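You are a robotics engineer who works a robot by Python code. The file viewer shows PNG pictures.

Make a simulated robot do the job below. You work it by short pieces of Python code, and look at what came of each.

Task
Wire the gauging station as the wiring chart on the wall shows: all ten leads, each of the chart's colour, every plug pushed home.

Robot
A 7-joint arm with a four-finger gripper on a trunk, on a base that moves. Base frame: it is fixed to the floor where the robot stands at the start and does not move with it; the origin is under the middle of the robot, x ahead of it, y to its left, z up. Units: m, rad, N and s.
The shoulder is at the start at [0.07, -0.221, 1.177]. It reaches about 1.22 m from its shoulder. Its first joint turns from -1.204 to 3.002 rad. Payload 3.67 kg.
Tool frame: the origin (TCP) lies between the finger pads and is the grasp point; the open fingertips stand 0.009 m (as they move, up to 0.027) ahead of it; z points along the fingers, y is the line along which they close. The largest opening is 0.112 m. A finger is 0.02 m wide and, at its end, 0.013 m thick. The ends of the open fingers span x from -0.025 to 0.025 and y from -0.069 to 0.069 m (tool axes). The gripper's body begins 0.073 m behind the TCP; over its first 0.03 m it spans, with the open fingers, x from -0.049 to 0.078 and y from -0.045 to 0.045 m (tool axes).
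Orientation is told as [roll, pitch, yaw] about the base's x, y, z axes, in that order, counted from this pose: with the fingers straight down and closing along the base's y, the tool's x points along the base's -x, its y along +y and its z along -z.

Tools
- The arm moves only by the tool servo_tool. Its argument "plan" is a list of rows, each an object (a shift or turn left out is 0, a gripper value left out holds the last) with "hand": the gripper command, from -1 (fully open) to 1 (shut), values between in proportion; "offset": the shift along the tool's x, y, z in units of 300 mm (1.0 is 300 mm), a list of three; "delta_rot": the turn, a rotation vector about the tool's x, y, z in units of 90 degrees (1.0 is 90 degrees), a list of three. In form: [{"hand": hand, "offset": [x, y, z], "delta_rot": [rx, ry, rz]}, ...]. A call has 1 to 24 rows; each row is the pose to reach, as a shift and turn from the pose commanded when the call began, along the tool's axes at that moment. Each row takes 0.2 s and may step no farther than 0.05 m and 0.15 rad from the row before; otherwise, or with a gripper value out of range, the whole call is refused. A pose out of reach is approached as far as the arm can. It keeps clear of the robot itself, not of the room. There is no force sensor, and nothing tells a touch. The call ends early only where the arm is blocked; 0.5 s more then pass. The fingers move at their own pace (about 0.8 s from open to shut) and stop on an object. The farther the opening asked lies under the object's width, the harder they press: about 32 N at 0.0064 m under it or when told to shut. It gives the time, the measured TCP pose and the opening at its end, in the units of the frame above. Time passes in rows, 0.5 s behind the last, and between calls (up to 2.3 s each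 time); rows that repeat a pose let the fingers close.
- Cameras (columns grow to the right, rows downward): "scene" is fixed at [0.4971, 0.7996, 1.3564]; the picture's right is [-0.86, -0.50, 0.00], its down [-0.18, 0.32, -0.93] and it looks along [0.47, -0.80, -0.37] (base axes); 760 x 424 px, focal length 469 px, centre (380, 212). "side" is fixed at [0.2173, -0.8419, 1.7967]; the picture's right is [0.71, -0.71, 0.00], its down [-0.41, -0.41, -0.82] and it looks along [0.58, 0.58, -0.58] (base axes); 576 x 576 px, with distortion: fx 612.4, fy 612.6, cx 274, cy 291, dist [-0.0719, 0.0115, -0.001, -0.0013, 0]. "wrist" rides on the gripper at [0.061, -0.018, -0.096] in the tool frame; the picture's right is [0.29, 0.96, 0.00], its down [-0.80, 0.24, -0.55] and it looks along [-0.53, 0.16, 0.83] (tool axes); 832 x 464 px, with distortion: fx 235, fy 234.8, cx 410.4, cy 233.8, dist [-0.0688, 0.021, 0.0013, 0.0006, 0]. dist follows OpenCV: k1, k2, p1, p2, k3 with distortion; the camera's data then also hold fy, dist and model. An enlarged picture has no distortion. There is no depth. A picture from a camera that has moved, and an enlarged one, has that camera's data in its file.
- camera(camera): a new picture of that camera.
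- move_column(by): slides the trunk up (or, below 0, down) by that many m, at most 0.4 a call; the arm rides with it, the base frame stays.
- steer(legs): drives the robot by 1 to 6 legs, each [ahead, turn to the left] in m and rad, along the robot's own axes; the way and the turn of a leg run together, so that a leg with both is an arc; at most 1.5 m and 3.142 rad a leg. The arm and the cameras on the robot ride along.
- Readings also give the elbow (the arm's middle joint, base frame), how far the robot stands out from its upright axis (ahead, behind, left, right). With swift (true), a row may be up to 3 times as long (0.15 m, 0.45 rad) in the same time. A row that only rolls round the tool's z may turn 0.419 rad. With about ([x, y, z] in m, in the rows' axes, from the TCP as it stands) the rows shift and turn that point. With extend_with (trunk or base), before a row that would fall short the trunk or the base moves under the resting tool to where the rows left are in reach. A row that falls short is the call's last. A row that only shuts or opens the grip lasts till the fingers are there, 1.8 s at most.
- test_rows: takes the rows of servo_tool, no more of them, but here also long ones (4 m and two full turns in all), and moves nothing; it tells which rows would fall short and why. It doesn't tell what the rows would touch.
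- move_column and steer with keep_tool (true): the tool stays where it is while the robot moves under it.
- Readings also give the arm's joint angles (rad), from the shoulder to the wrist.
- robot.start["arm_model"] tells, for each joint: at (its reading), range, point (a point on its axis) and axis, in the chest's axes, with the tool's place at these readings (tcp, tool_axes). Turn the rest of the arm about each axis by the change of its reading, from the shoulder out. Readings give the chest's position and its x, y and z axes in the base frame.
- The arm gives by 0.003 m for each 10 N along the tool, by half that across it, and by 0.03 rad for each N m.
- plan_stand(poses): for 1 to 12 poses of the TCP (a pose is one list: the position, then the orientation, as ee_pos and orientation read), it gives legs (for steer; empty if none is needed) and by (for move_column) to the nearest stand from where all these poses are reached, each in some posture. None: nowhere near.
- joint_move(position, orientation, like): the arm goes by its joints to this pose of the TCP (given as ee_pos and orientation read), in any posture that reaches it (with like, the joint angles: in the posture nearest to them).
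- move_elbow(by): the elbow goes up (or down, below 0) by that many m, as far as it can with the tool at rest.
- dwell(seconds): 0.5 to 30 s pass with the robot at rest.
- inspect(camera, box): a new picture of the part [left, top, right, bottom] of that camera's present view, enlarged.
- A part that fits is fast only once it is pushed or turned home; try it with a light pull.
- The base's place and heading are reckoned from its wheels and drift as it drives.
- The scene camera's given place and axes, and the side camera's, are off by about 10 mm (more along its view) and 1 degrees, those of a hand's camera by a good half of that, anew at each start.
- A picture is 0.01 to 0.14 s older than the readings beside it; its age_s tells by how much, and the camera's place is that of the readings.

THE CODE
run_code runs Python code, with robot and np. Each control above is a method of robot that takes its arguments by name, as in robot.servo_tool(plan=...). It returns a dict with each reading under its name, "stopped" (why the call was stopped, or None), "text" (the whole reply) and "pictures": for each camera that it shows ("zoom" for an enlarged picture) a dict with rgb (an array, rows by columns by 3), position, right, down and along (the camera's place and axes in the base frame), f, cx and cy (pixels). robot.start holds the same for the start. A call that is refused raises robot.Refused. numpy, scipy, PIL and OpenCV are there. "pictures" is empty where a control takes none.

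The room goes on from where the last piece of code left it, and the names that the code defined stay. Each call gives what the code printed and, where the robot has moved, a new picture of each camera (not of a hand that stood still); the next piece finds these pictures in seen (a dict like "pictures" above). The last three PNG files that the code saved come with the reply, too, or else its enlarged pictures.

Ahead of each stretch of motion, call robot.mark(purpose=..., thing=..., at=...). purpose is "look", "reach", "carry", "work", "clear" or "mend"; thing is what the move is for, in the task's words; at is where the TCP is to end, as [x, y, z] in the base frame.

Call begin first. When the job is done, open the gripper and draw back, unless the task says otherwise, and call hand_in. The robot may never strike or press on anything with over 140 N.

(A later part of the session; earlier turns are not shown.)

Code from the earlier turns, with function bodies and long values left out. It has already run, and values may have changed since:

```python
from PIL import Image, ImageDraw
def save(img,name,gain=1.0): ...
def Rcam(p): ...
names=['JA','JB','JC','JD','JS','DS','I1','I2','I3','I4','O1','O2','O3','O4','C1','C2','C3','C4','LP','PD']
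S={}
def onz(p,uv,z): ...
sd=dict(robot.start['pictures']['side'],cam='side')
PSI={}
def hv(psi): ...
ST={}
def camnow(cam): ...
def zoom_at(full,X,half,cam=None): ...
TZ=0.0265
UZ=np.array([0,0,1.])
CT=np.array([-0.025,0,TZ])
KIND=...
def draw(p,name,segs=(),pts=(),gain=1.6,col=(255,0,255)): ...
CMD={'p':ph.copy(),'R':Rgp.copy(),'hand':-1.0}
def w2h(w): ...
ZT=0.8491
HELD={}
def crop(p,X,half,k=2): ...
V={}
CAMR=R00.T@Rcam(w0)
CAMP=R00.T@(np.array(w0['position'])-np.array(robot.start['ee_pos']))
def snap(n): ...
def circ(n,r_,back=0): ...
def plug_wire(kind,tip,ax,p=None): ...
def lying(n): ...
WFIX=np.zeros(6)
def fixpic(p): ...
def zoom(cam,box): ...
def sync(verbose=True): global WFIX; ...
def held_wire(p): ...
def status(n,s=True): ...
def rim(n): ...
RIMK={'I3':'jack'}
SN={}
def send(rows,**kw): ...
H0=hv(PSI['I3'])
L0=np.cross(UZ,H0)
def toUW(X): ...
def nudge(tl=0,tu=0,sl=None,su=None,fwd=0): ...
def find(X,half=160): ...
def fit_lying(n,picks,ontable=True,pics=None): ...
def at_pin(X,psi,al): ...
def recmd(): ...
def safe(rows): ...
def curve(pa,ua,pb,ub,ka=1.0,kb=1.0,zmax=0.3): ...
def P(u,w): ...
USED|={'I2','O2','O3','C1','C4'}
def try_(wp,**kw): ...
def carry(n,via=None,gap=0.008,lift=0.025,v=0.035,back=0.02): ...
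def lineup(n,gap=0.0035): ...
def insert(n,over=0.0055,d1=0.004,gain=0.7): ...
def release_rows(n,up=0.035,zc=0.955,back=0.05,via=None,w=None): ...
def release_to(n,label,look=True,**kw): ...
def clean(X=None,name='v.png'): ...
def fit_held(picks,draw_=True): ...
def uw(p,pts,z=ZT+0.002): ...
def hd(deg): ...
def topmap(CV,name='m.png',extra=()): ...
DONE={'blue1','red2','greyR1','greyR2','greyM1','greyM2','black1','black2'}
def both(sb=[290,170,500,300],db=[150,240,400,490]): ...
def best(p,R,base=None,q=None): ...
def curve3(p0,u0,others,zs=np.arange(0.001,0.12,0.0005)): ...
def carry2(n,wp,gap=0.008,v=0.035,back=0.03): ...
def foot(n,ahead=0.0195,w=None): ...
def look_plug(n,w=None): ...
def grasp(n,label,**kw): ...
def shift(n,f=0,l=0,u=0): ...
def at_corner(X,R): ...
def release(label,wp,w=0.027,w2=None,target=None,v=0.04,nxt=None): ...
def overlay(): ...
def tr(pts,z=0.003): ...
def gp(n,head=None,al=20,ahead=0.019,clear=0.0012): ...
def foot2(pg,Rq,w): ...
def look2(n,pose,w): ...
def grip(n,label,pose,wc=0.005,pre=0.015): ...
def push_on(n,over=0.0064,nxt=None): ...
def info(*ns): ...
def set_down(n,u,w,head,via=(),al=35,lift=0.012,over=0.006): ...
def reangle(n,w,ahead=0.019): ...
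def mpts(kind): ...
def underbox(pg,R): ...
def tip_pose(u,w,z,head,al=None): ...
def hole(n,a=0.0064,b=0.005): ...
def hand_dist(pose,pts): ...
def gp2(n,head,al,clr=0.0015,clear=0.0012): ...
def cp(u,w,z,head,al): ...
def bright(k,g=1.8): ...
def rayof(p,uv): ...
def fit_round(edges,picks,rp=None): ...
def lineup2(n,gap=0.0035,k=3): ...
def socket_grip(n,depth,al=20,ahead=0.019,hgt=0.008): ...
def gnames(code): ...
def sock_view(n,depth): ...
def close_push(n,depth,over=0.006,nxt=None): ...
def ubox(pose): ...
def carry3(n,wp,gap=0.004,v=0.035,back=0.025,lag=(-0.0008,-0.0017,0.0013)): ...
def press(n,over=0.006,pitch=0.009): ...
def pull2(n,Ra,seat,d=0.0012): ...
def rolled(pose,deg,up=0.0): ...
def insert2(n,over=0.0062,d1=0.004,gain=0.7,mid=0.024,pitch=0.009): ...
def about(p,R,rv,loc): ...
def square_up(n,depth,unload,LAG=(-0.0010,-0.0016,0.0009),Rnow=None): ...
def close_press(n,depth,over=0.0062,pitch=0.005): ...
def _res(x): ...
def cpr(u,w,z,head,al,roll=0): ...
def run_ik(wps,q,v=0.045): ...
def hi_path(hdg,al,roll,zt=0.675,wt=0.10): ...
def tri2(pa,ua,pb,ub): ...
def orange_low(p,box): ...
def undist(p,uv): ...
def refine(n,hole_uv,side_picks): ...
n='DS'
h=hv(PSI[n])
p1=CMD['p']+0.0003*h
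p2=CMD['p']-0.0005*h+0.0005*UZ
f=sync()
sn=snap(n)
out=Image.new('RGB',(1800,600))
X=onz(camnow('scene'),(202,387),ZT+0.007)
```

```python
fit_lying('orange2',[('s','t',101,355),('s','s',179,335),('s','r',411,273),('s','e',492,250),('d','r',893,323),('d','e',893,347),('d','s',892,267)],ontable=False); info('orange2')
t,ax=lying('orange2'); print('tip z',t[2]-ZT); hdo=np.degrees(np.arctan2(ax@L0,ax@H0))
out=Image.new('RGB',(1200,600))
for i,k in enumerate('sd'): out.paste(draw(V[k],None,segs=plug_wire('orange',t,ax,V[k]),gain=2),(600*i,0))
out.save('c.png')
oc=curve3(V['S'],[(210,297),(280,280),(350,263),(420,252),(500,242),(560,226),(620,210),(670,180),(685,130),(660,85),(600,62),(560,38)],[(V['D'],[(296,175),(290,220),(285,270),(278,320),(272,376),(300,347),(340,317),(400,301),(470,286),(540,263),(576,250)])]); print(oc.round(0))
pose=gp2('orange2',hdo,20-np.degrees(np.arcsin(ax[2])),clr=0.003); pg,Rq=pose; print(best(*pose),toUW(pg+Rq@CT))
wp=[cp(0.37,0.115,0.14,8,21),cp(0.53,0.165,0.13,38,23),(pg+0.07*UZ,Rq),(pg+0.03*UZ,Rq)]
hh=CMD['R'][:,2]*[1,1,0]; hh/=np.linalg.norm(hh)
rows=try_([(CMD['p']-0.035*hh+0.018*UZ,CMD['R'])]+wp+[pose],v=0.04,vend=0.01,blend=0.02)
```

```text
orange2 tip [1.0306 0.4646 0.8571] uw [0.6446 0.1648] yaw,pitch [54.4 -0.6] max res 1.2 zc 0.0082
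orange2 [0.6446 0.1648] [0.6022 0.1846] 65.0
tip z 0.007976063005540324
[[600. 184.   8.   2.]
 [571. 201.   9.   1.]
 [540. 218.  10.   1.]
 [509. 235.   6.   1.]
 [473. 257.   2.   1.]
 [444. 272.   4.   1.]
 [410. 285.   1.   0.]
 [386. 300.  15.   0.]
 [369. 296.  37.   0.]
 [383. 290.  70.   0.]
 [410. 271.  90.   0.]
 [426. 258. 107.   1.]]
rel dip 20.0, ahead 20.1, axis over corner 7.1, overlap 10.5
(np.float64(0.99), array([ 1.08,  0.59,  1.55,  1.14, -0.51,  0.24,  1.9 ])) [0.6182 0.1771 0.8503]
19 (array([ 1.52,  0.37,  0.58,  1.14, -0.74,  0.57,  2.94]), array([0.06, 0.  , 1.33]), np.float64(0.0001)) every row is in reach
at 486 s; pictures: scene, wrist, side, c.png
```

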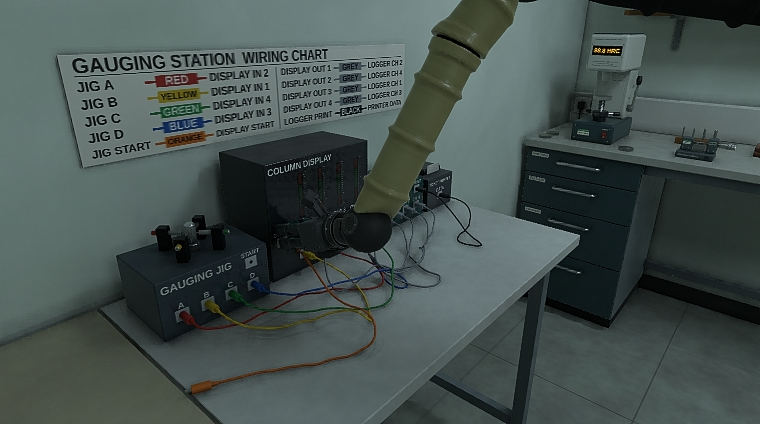

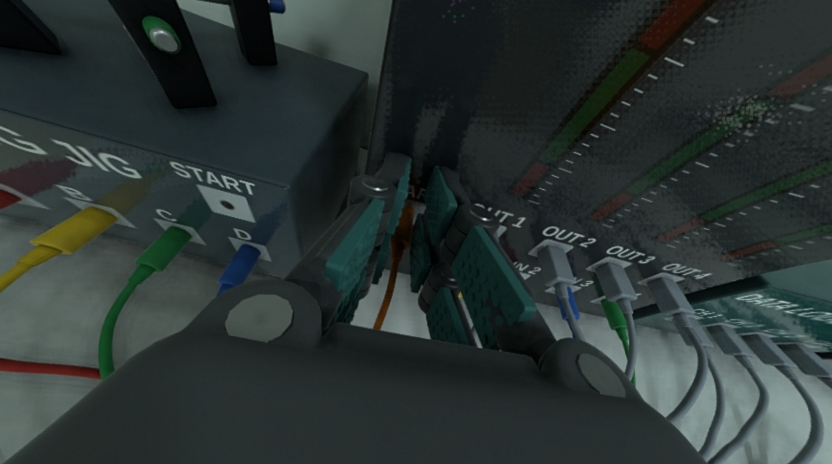

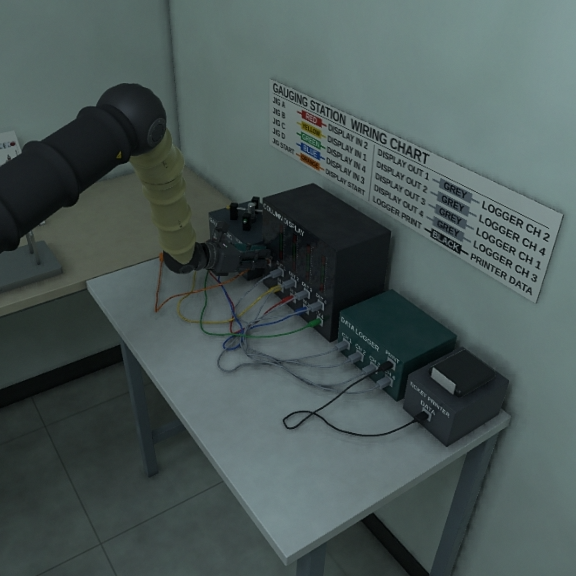

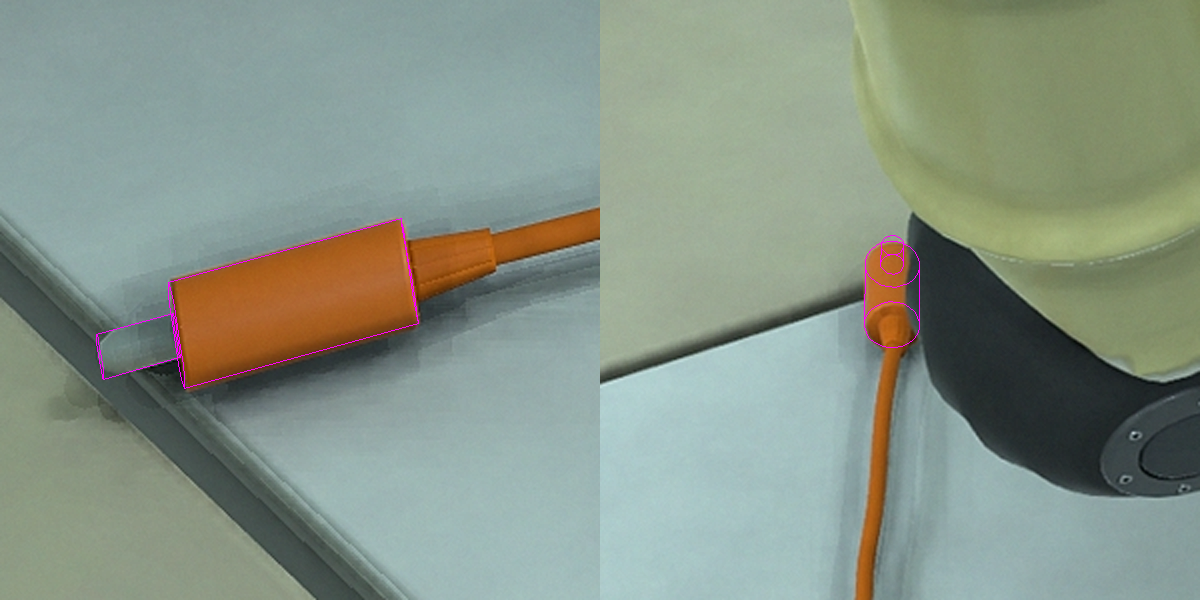

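```python
release('orange lead',wp,w=0.025,target=pg); look2('orange2',pose,0.025)
sn=snap('DS'); out=Image.new('RGB',(1200,600))
for j,k in enumerate('sd'): out.paste(draw(sn[k],None,segs=rim('DS'),gain=2.6),(600*j,0))
out.save('c.png')
```

```text
t 487.6 w 0.0248 err [ 1.1 -2.1 -0.1] [-3. -2.  1.] q [1.9 0.3 0.2 1.5 0.7 1.1 2.7] elz 1.4802
t 491.3 w 0.0248 err [-0.1  0.1 -0.2] [-5.  3.  3.] q [ 1.5  0.5  0.8  1.2 -0.7  0.5  2.7] elz 1.3105
  pnp [] [0. 0. 0. 0. 0. 0.] res None true-cmd [ 1.  -0.9 -0. ]
at 491 s; pictures: scene, wrist, side, v.png, c.png
```

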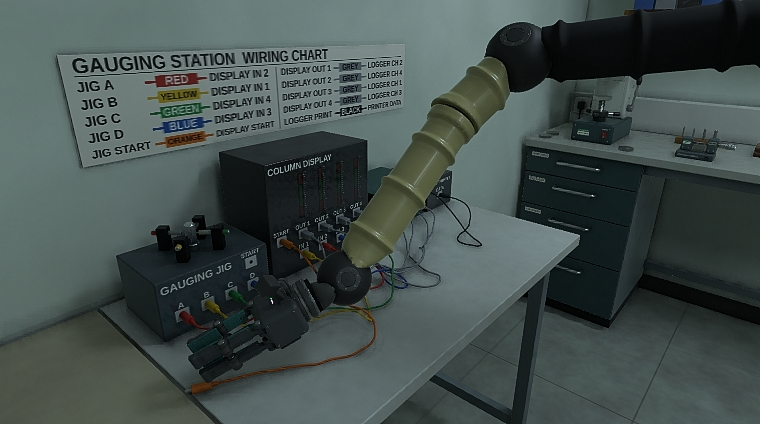

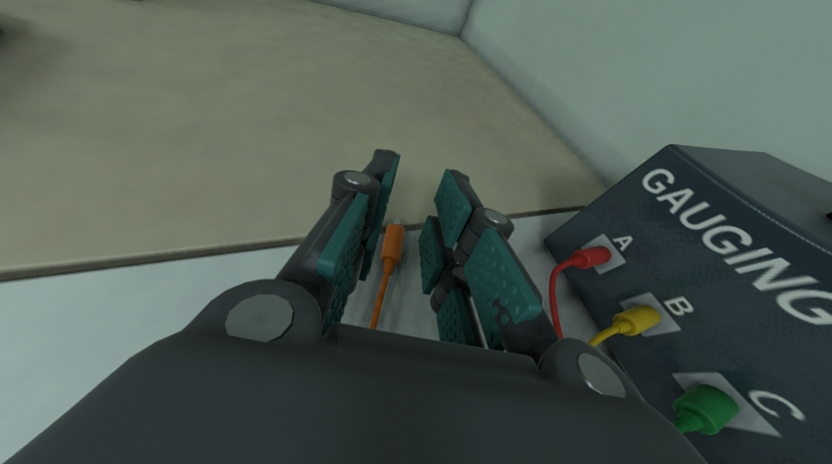

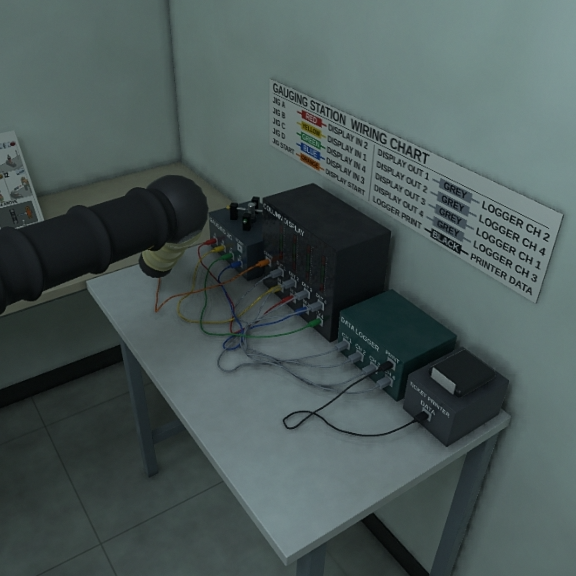

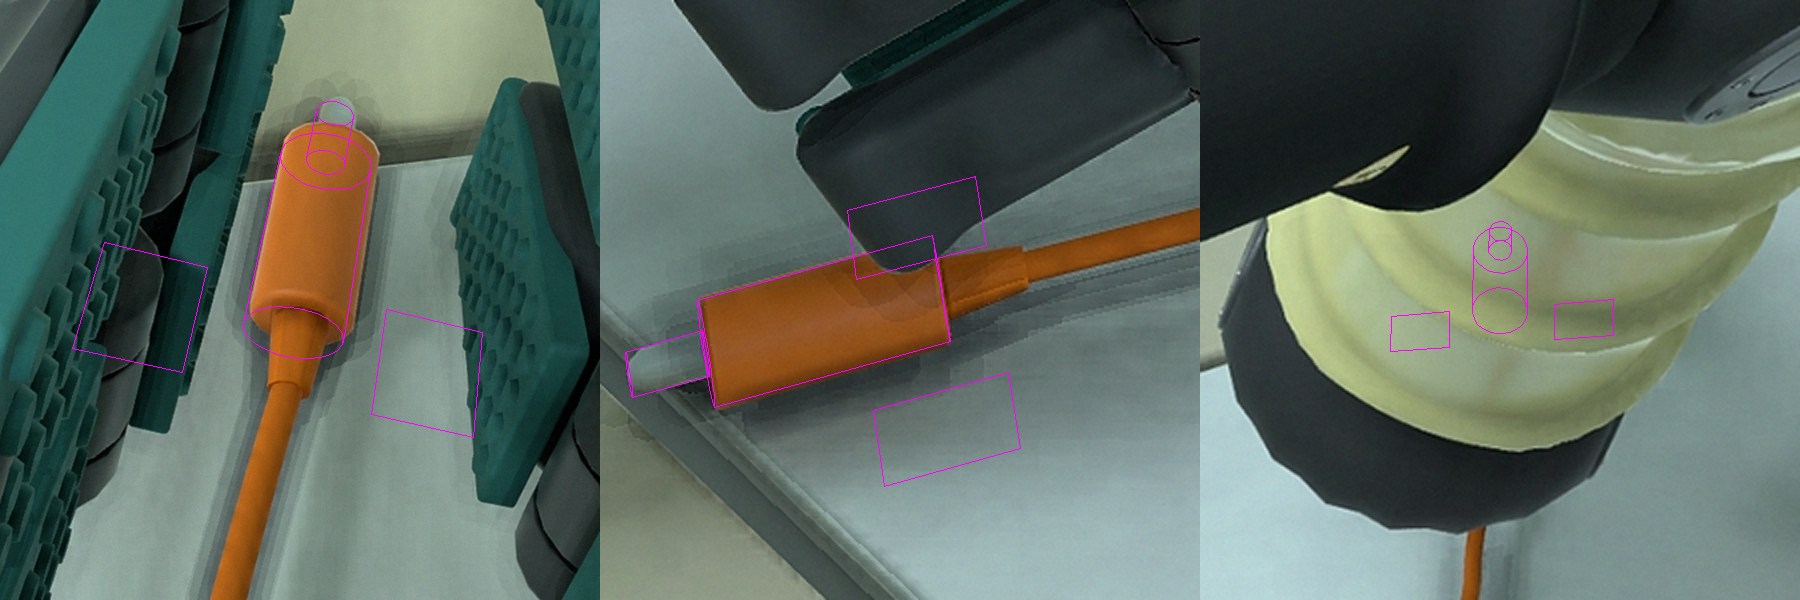

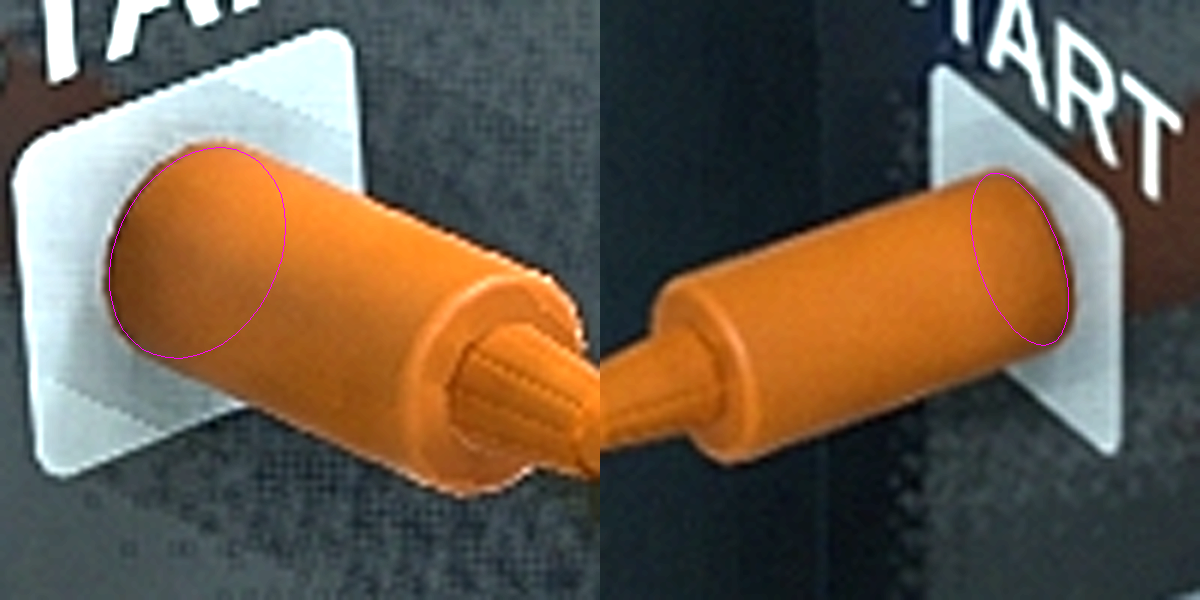

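```python
shift('orange2',f=1.5,l=-0.7,u=-0.3)
pose=gp2('orange2',hdo,20.5,clr=0.003,clear=0.0009); grip('orange2','orange lead',pose,wc=0.004); overlay()
sh=HELD['tip']-0.009*HELD['ax']; print('clearance',1000*(sh-np.array([0.025,0,TZ]))@HELD['ax'])
```

```text
rel dip 19.9, ahead 20.1, axis over corner 7.0, overlap 10.5
t 493.1 w 0.0141 err [ 0.1 -0.8 -0.2] [-2. -1.  0.] q [ 1.4  0.5  0.9  1.2 -0.7  0.4  2.6] elz 1.2754
  pnp [] [0. 0. 0. 0. 0. 0.] res None true-cmd [ 1.8 -1.4 -1. ]
  held {'kind': 'orange', 'tip': array([-0.0076,  0.    ,  0.051 ]), 'ax': array([0.3409, 0.    , 0.9401]), 'label': 'orange lead'}
  pnp [] [0. 0. 0. 0. 0. 0.] res None true-cmd [ 1.8 -1.4 -1. ]
clearance 2.9099170229167357
at 493 s; pictures: scene, wrist, side, v.png
```

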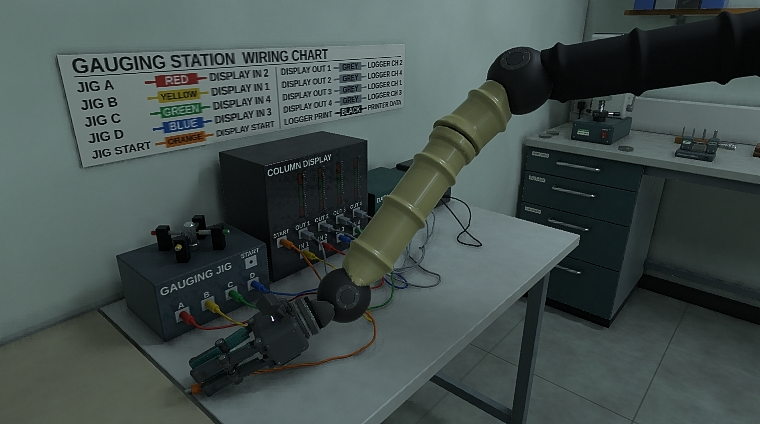

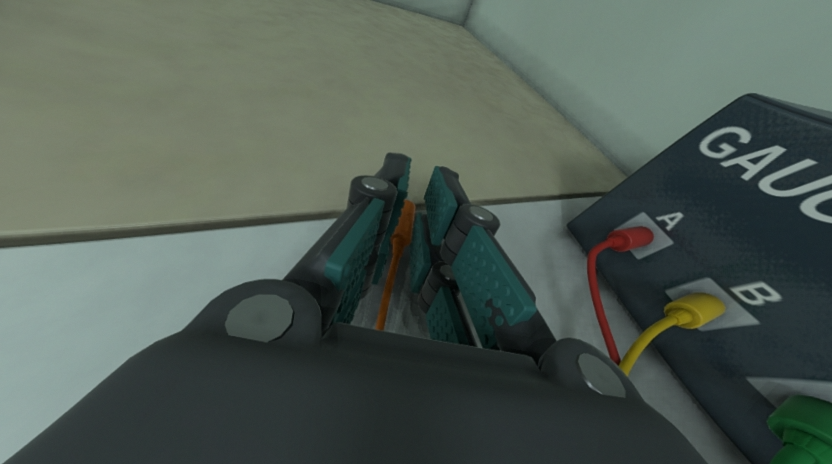

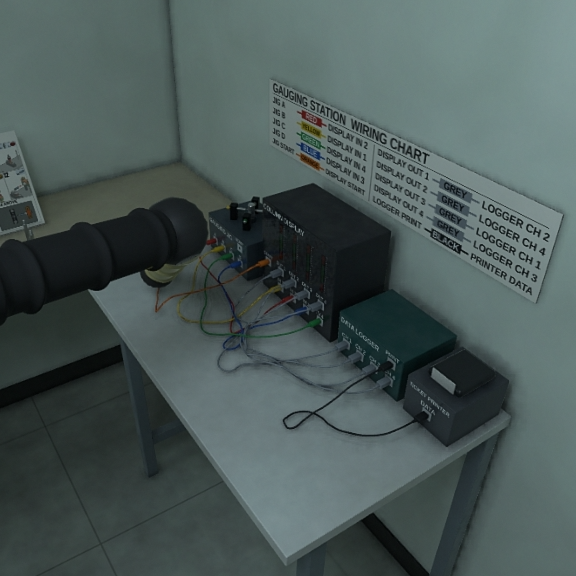

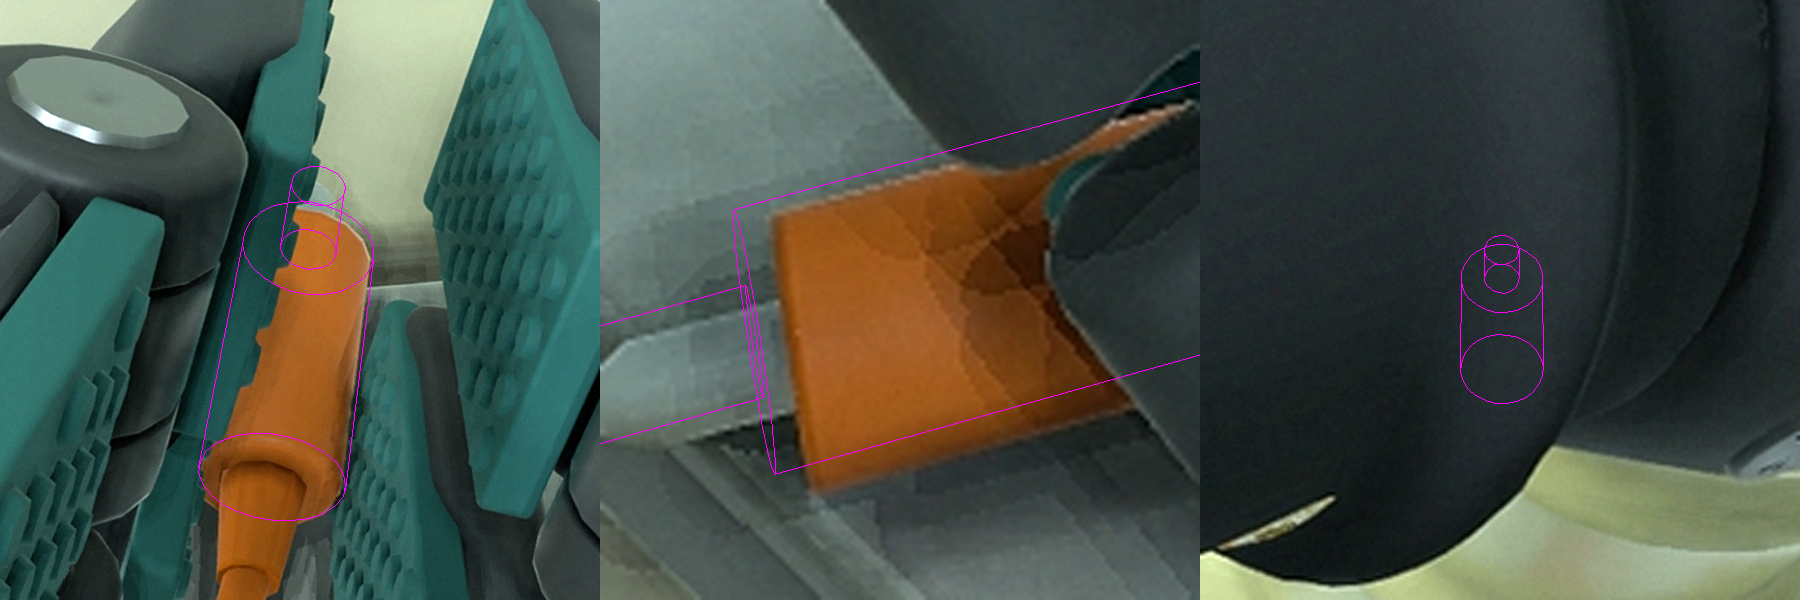

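```python
nudge(tl=0.4,sl=0.2,fwd=-0.9)
wp=[(CMD['p']+0.035*UZ,CMD['R']),cp(0.565,0.175,0.10,46,20),cp(0.465,0.135,0.112,13,20)]
carry3('JS',wp,gap=0.0055,lag=(-0.0008,-0.0012,0.0007))
out=Image.new('RGB',(1800,600))
for i,k in enumerate('wsd'): out.paste(draw(V[k],None,segs=held_wire(V[k])+[circ('JS',0.0032)],gain=1.7 if k=='w' else 2.8),(600*i,0))
out.save('v.png'); V['D']=zoom('side',[90,220,290,420]); save(V['D']['rgb'],'b.png',1.9)
```

```text
t 496.8 w 0.0141 err [ 0.7  0.  -0.5] [-2.  4.  4.] q [1.6 0.5 0.8 1.3 0.5 1.3 2.3] elz 1.354
  pnp [] [0. 0. 0. 0. 0. 0.] res None true-cmd [ 2.   1.2 -0.1]
  tip in,left,up mm [-3.   2.9 -0.9] axis left,up deg [ 0.3 -0.1] lag [ 1.7  1.6 -0.1]
at 497 s; pictures: scene, wrist, side, v.png, b.png
```

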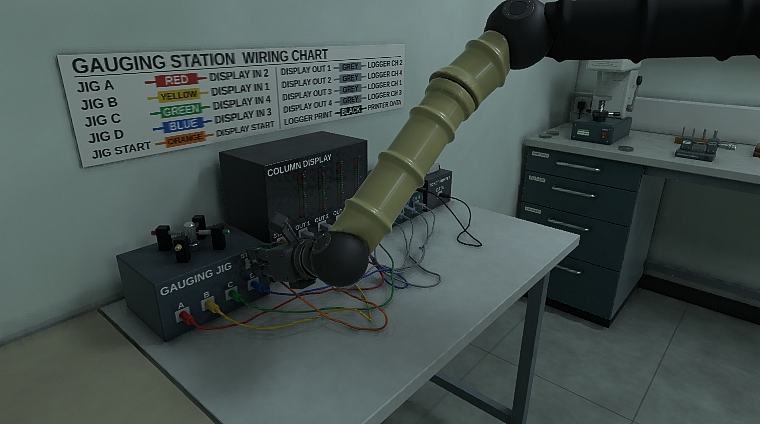

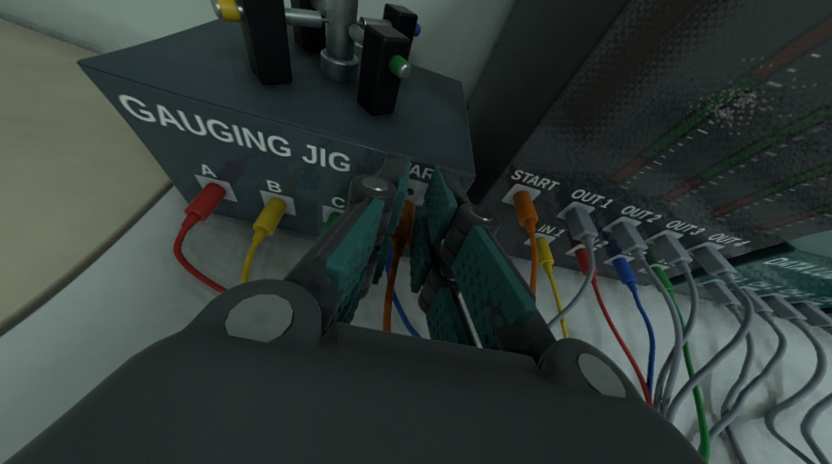

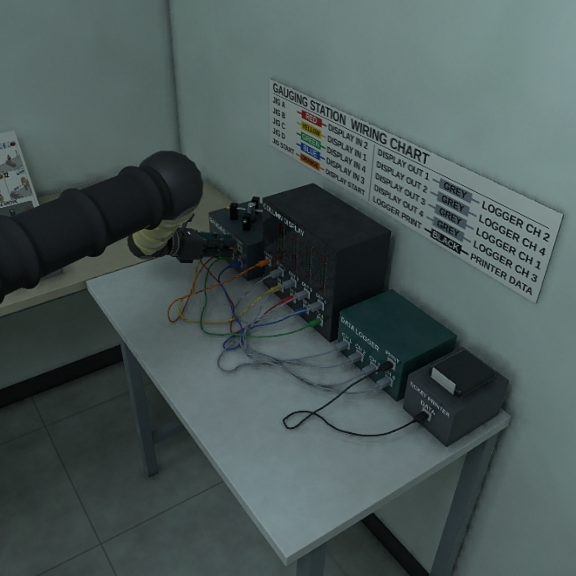

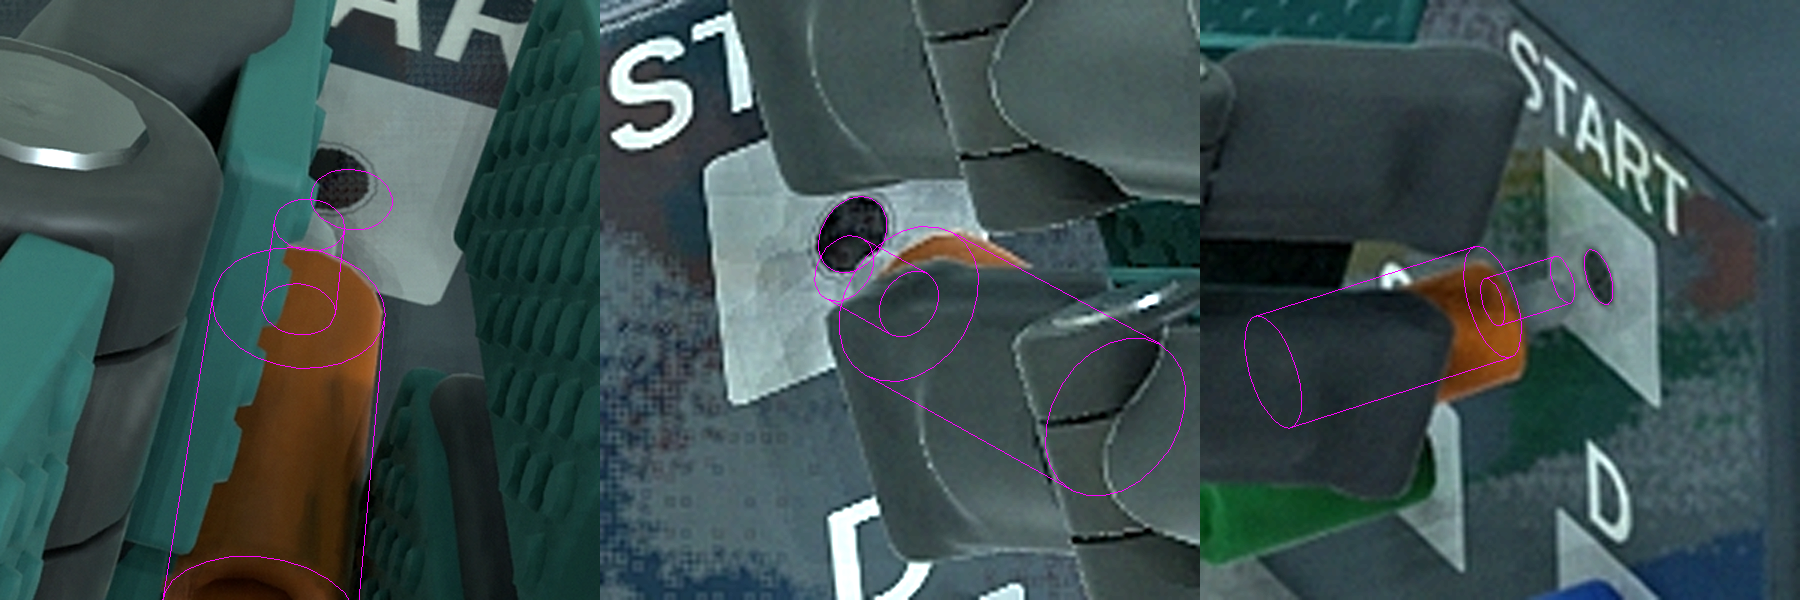

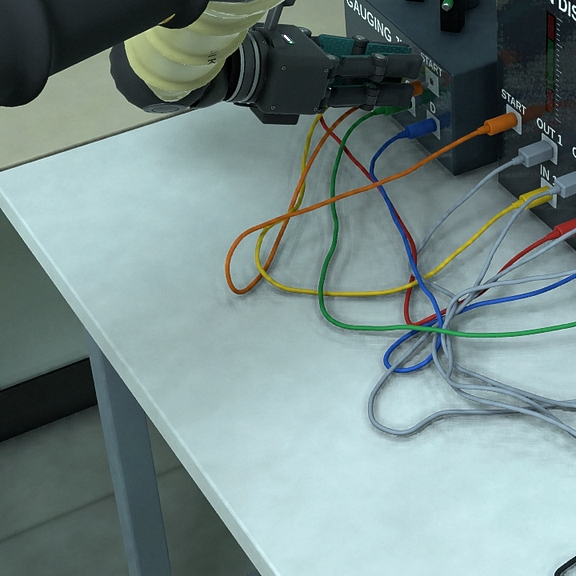

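```python
p_raw=ST['p'].copy()
refine('JS',(336,176),[('d','t',1562,298),('d','s',1497,319),('s','s',927,311)]); OFF=ST['p']-p_raw
_sync0=sync
def sync(verbose=True):
    global WFIX
    WFIX=np.zeros(6); f=camnow('wrist'); WFIX=np.r_[OFF,0,0,0]; f=fixpic(f); R=Rcam(f)@CAMR.T; U,_,Vt=np.linalg.svd(R); ST['R']=U@Vt; ST['p']=f['position']-ST['R']@CAMP; ST['full']=f
    if verbose: print('  true-cmd',((ST['p']-CMD['p'])*1000).round(1))
    return f
sync(); lineup2('JS',gap=0.003,k=2)
out=Image.new('RGB',(1800,600))
for i,k in enumerate('wsd'): out.paste(draw(V[k],None,segs=held_wire(V[k])+[circ('JS',0.0032)],gain=1.7 if k=='w' else 2.8),(600*i,0))
out.save('v.png')
```

```text
moved [-0.6 -1.6 -1.3] [ 0.3  1.   0.   0.3 -0.3  0.3  1.3  0.6 -0.3 -0.5 -0.4]
  tip in,left,up mm [-3.6  1.2 -2.1] axis left,up deg [ 0.3 -0.1] lag [ 1.1 -0.  -1.3]
  true-cmd [ 1.1 -0.2 -1.3]
t 497.6 w 0.0141 err [ 1.5  0.1 -0.6] [-4.  6.  6.] q [1.6 0.5 0.8 1.3 0.5 1.3 2.3] elz 1.3519
  true-cmd [-0.6 -0.7 -1.9]
  tip in,left,up mm [-4.4 -0.6 -0.8] axis left,up deg [ 0.3 -0.1] lag [-0.4 -0.8 -1.9]
at 498 s; pictures: scene, wrist, side, v.png
```

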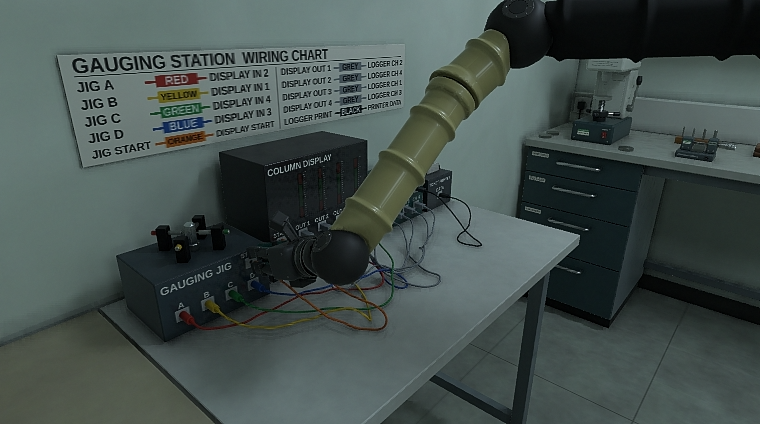

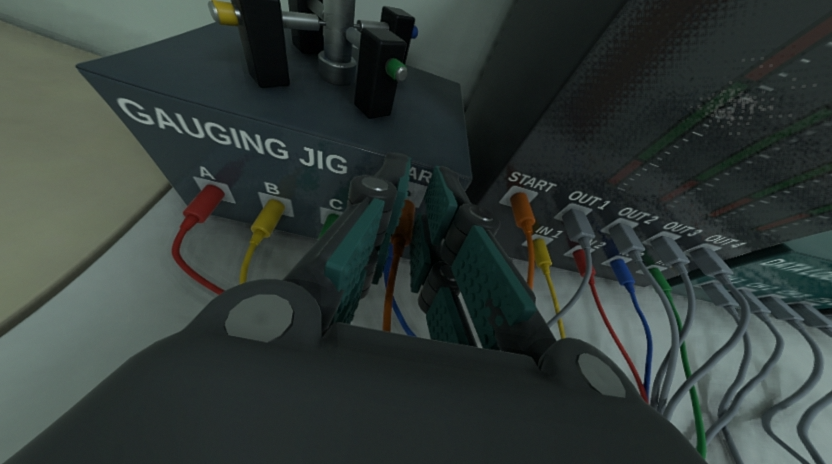

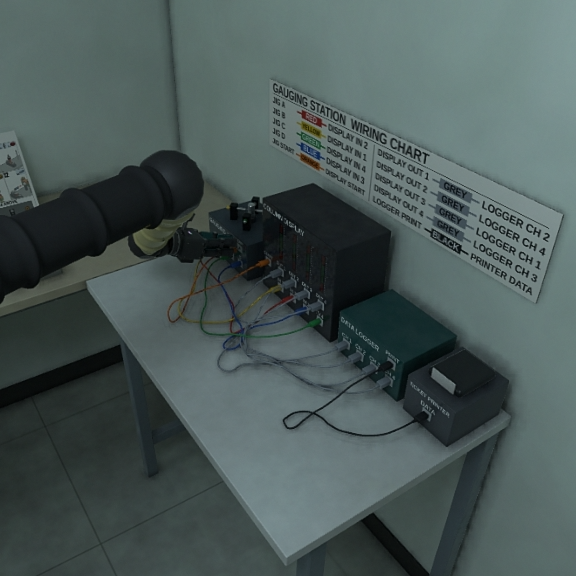

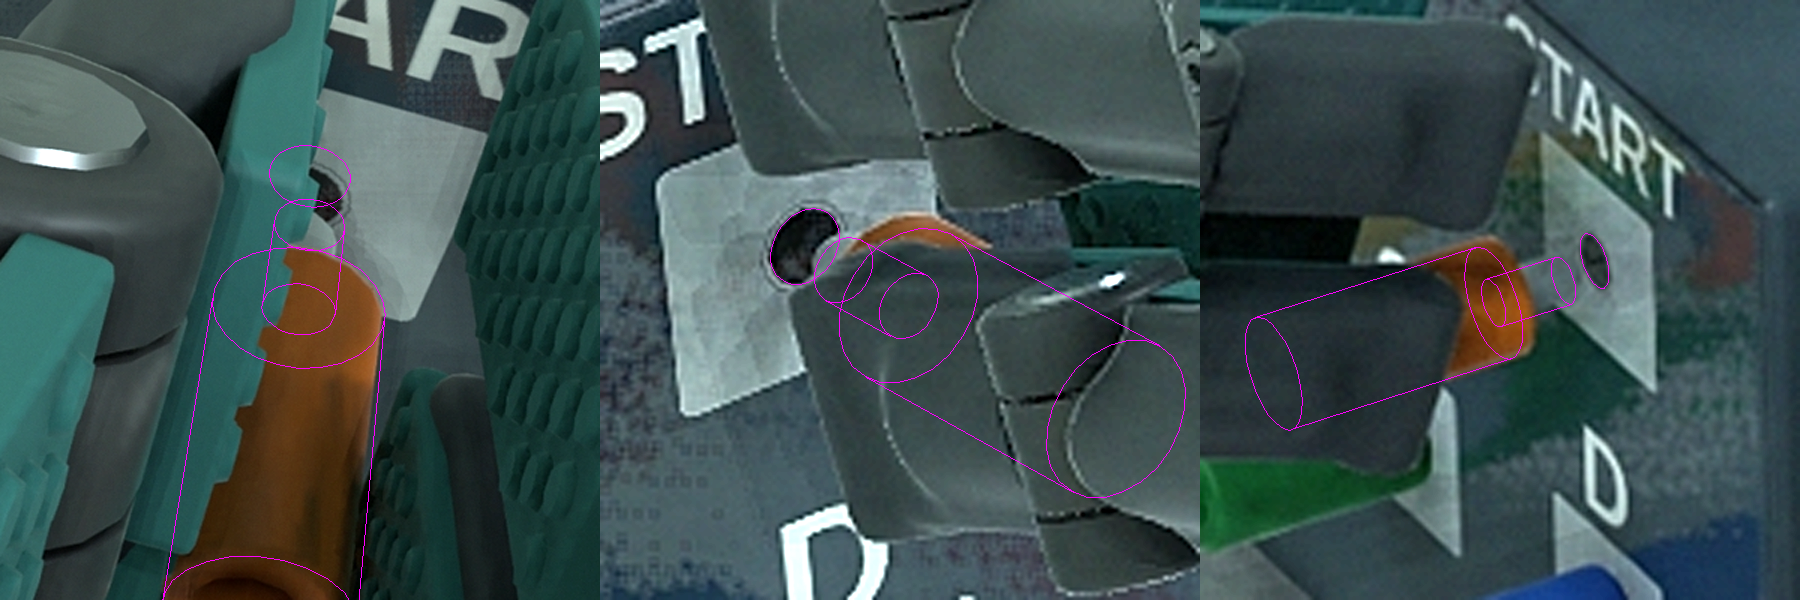

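```python
p_raw=ST['p']-OFF; refine('JS',(303,197),[('d','t',1576,274),('d','s',1507,294),('s','s',902,293)]); OFF=0.5*(OFF+ST['p']-p_raw)
insert2('JS',over=0.0062,gain=1.0,pitch=0.005)
```

```text
moved [ 1.6 -0.3  0.7] [-0.1 -0.  -0.6  0.1  0.2  0.4 -0.5 -0.4  0.5 -0.2  0.2]
  tip in,left,up mm [-2.8 -0.9 -0.2] axis left,up deg [ 0.3 -0.1] lag [ 1.2 -1.1 -1.2]
t 498.6 w 0.0141 err [-0.7  1.  -0.5] [0. 4. 3.] q [1.6 0.5 0.8 1.3 0.5 1.3 2.3] elz 1.3499
  true-cmd [-1.9 -1.8 -0.7]
  tip in,left,up mm [ 1.2 -1.2  0.5] axis left,up deg [ 0.1 -0.1] lag [-1.5 -2.2 -0.7]
  true-cmd [-1.9 -1.8 -0.7]
Traceback (most recent call last):
  File "code254", line 2, in <module>
    insert2('JS',over=0.0062,gain=1.0,pitch=0.005)
    ~~~~~~~^^^^^^^^^^^^^^^^^^^^^^^^^^^^^^^^^^^^^^^
  File "code222", line 10, in insert2
    if e[0]<d1*1000-2.6: views(n,wire=held_wire); raise RuntimeError('blocked at the mouth')
                                                  ^^^^^^^^^^^^^^^^^^^^^^^^^^^^^^^^^^^^^^^^^^
RuntimeError: blocked at the mouth
at 499 s; pictures: scene, wrist, side, v.png
```

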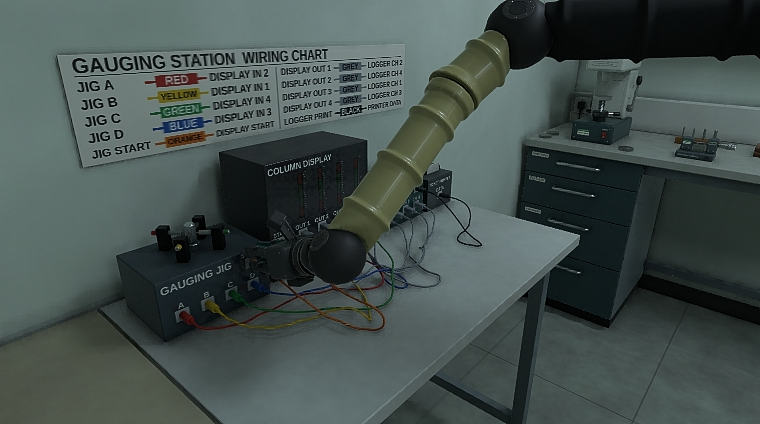

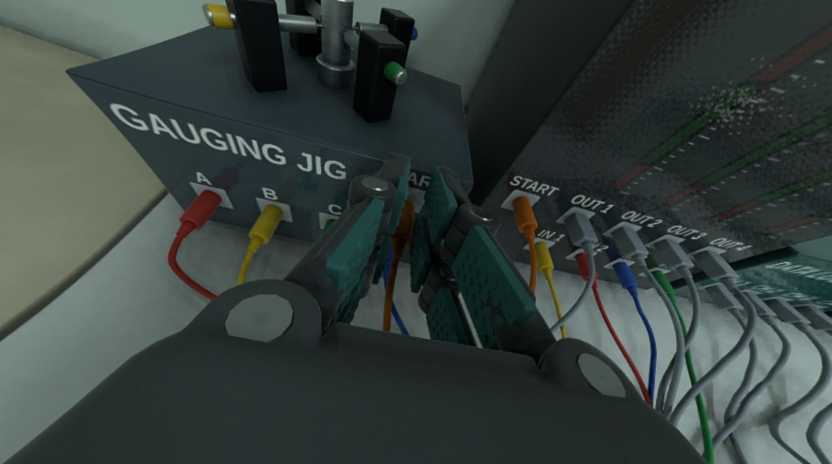

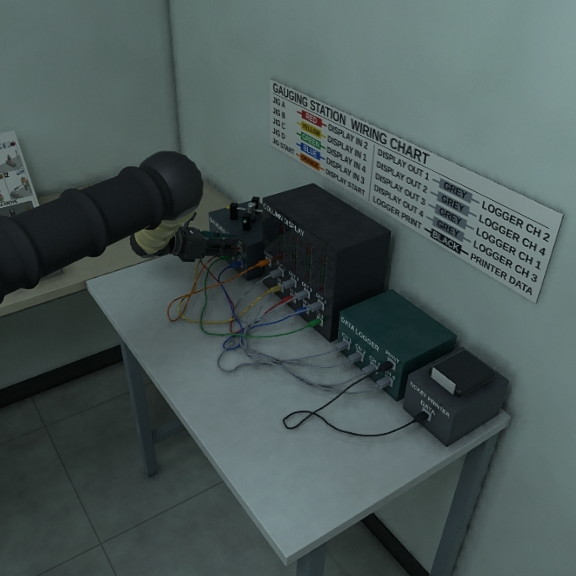

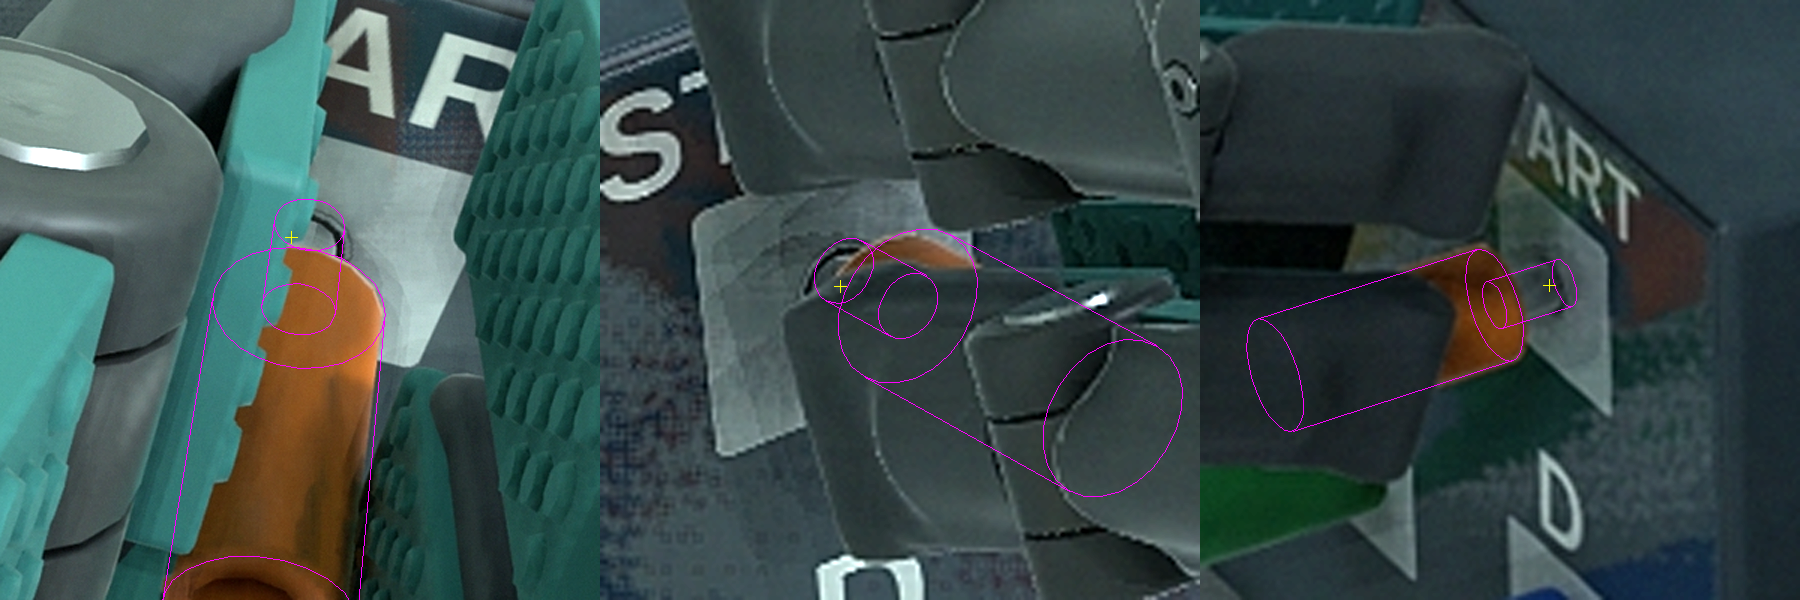

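```python
n='JS'; RIMK[n]='orange'; Ra=press(n,0.0072,0.005); USED.add(n); sn=pull2(n,Ra,0.0105,d=0.0017)
out=Image.new('RGB',(1800,450))
for j,p_ in enumerate((SN[n]['s'],sn['s'],SN[n]['d'],sn['d'])): out.paste(draw(p_,None,segs=rim(n),gain=2.8).resize((450,450),Image.LANCZOS),(450*j,0))
out.save('c.png')
```

```text
t 499.3 w 0.0141 err [-5.2  0.6  1.3] [-0. 14. -1.] q [1.6 0.5 0.8 1.2 0.5 1.3 2.2] elz 1.3516
  true-cmd [-5.9 -1.  -2.1]
  tip in,left,up mm [ 9.2 -1.3 -1.3] axis left,up deg [-0.  -0.3] lag [-5.6 -2.1 -2.1]
t 499.9 w 0.0141 err [ 1.7 -1.   0.9] [-1.  2.  1.] q [1.6 0.5 0.8 1.3 0.5 1.3 2.2] elz 1.3524
  true-cmd [ 2.  -3.4 -1.6]
  tip in,left,up mm [10.3 -1.9 -0.2] axis left,up deg [0.1 0.1] lag [ 2.7 -2.9 -1.6]
at 500 s; pictures: scene, wrist, side, c.png
```

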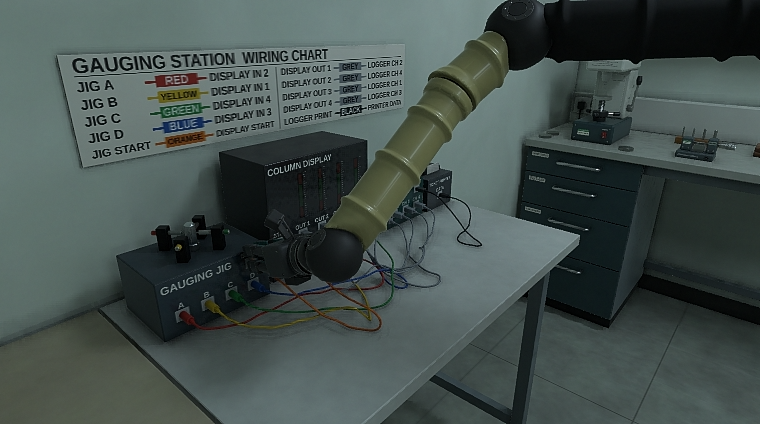

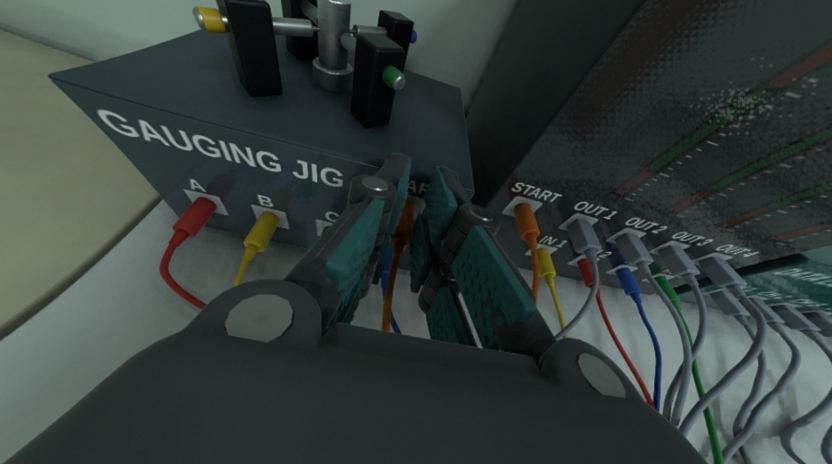

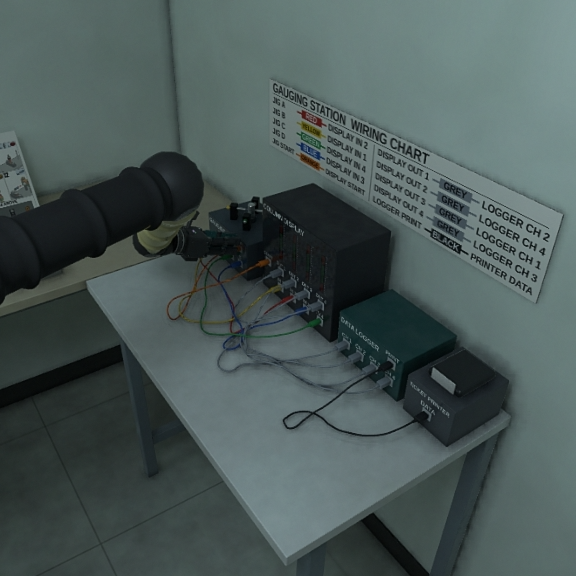

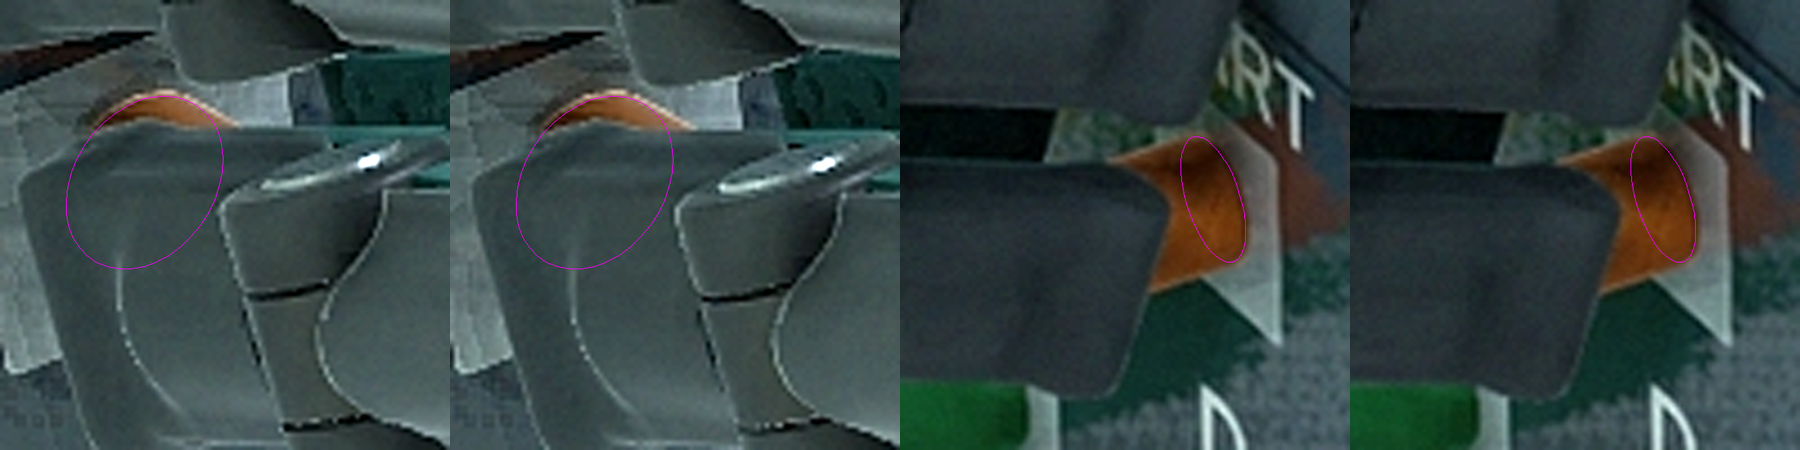

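```python
DONE.add('orange2') if isinstance(DONE,set) else DONE.append('orange2')
KD={n_:('grey' if n_[0] in 'OC' else 'black' if n_ in('LP','PD') else 'orange' if n_ in('DS','JS') else 'jack') for n_ in names}
def seated(n_,p_,half=75,k=3,name=None,gain=2.4):
    kd=KD[n_]; h=hv(PSI[n_]); X=S[n_]-0.014*h; q=crop(zoom_at(p_,X,64 if p_['cam']=='scene' else 48),X,half,k); V[n_+p_['cam']]=q
    w_=plug_wire(kd,S[n_]+KIND[kd]['pin']*h,h,q); w_=w_[len(w_)//2:]
    im=draw(q,None,segs=w_,gain=gain); ImageDraw.Draw(im).text((5,5),n_,fill='yellow'); return im
def sheet(ns,p_,name,**kw):
    out=Image.new('RGB',(1800,450*((len(ns)+3)//4)))
    for i,n_ in enumerate(ns): out.paste(seated(n_,p_,**kw),(450*(i%4),450*(i//4)))
    out.save(name)
sheet(['O1','O2','O3','O4','C1','C2','C3','C4'],sd,'a.png',half=90,k=2.5)
sheet(['I1','I2','I3','I4','LP','PD','DS','JD'],sd,'b.png',half=90,k=2.5)
```

```text
at 500 s; pictures: a.png, b.png
```

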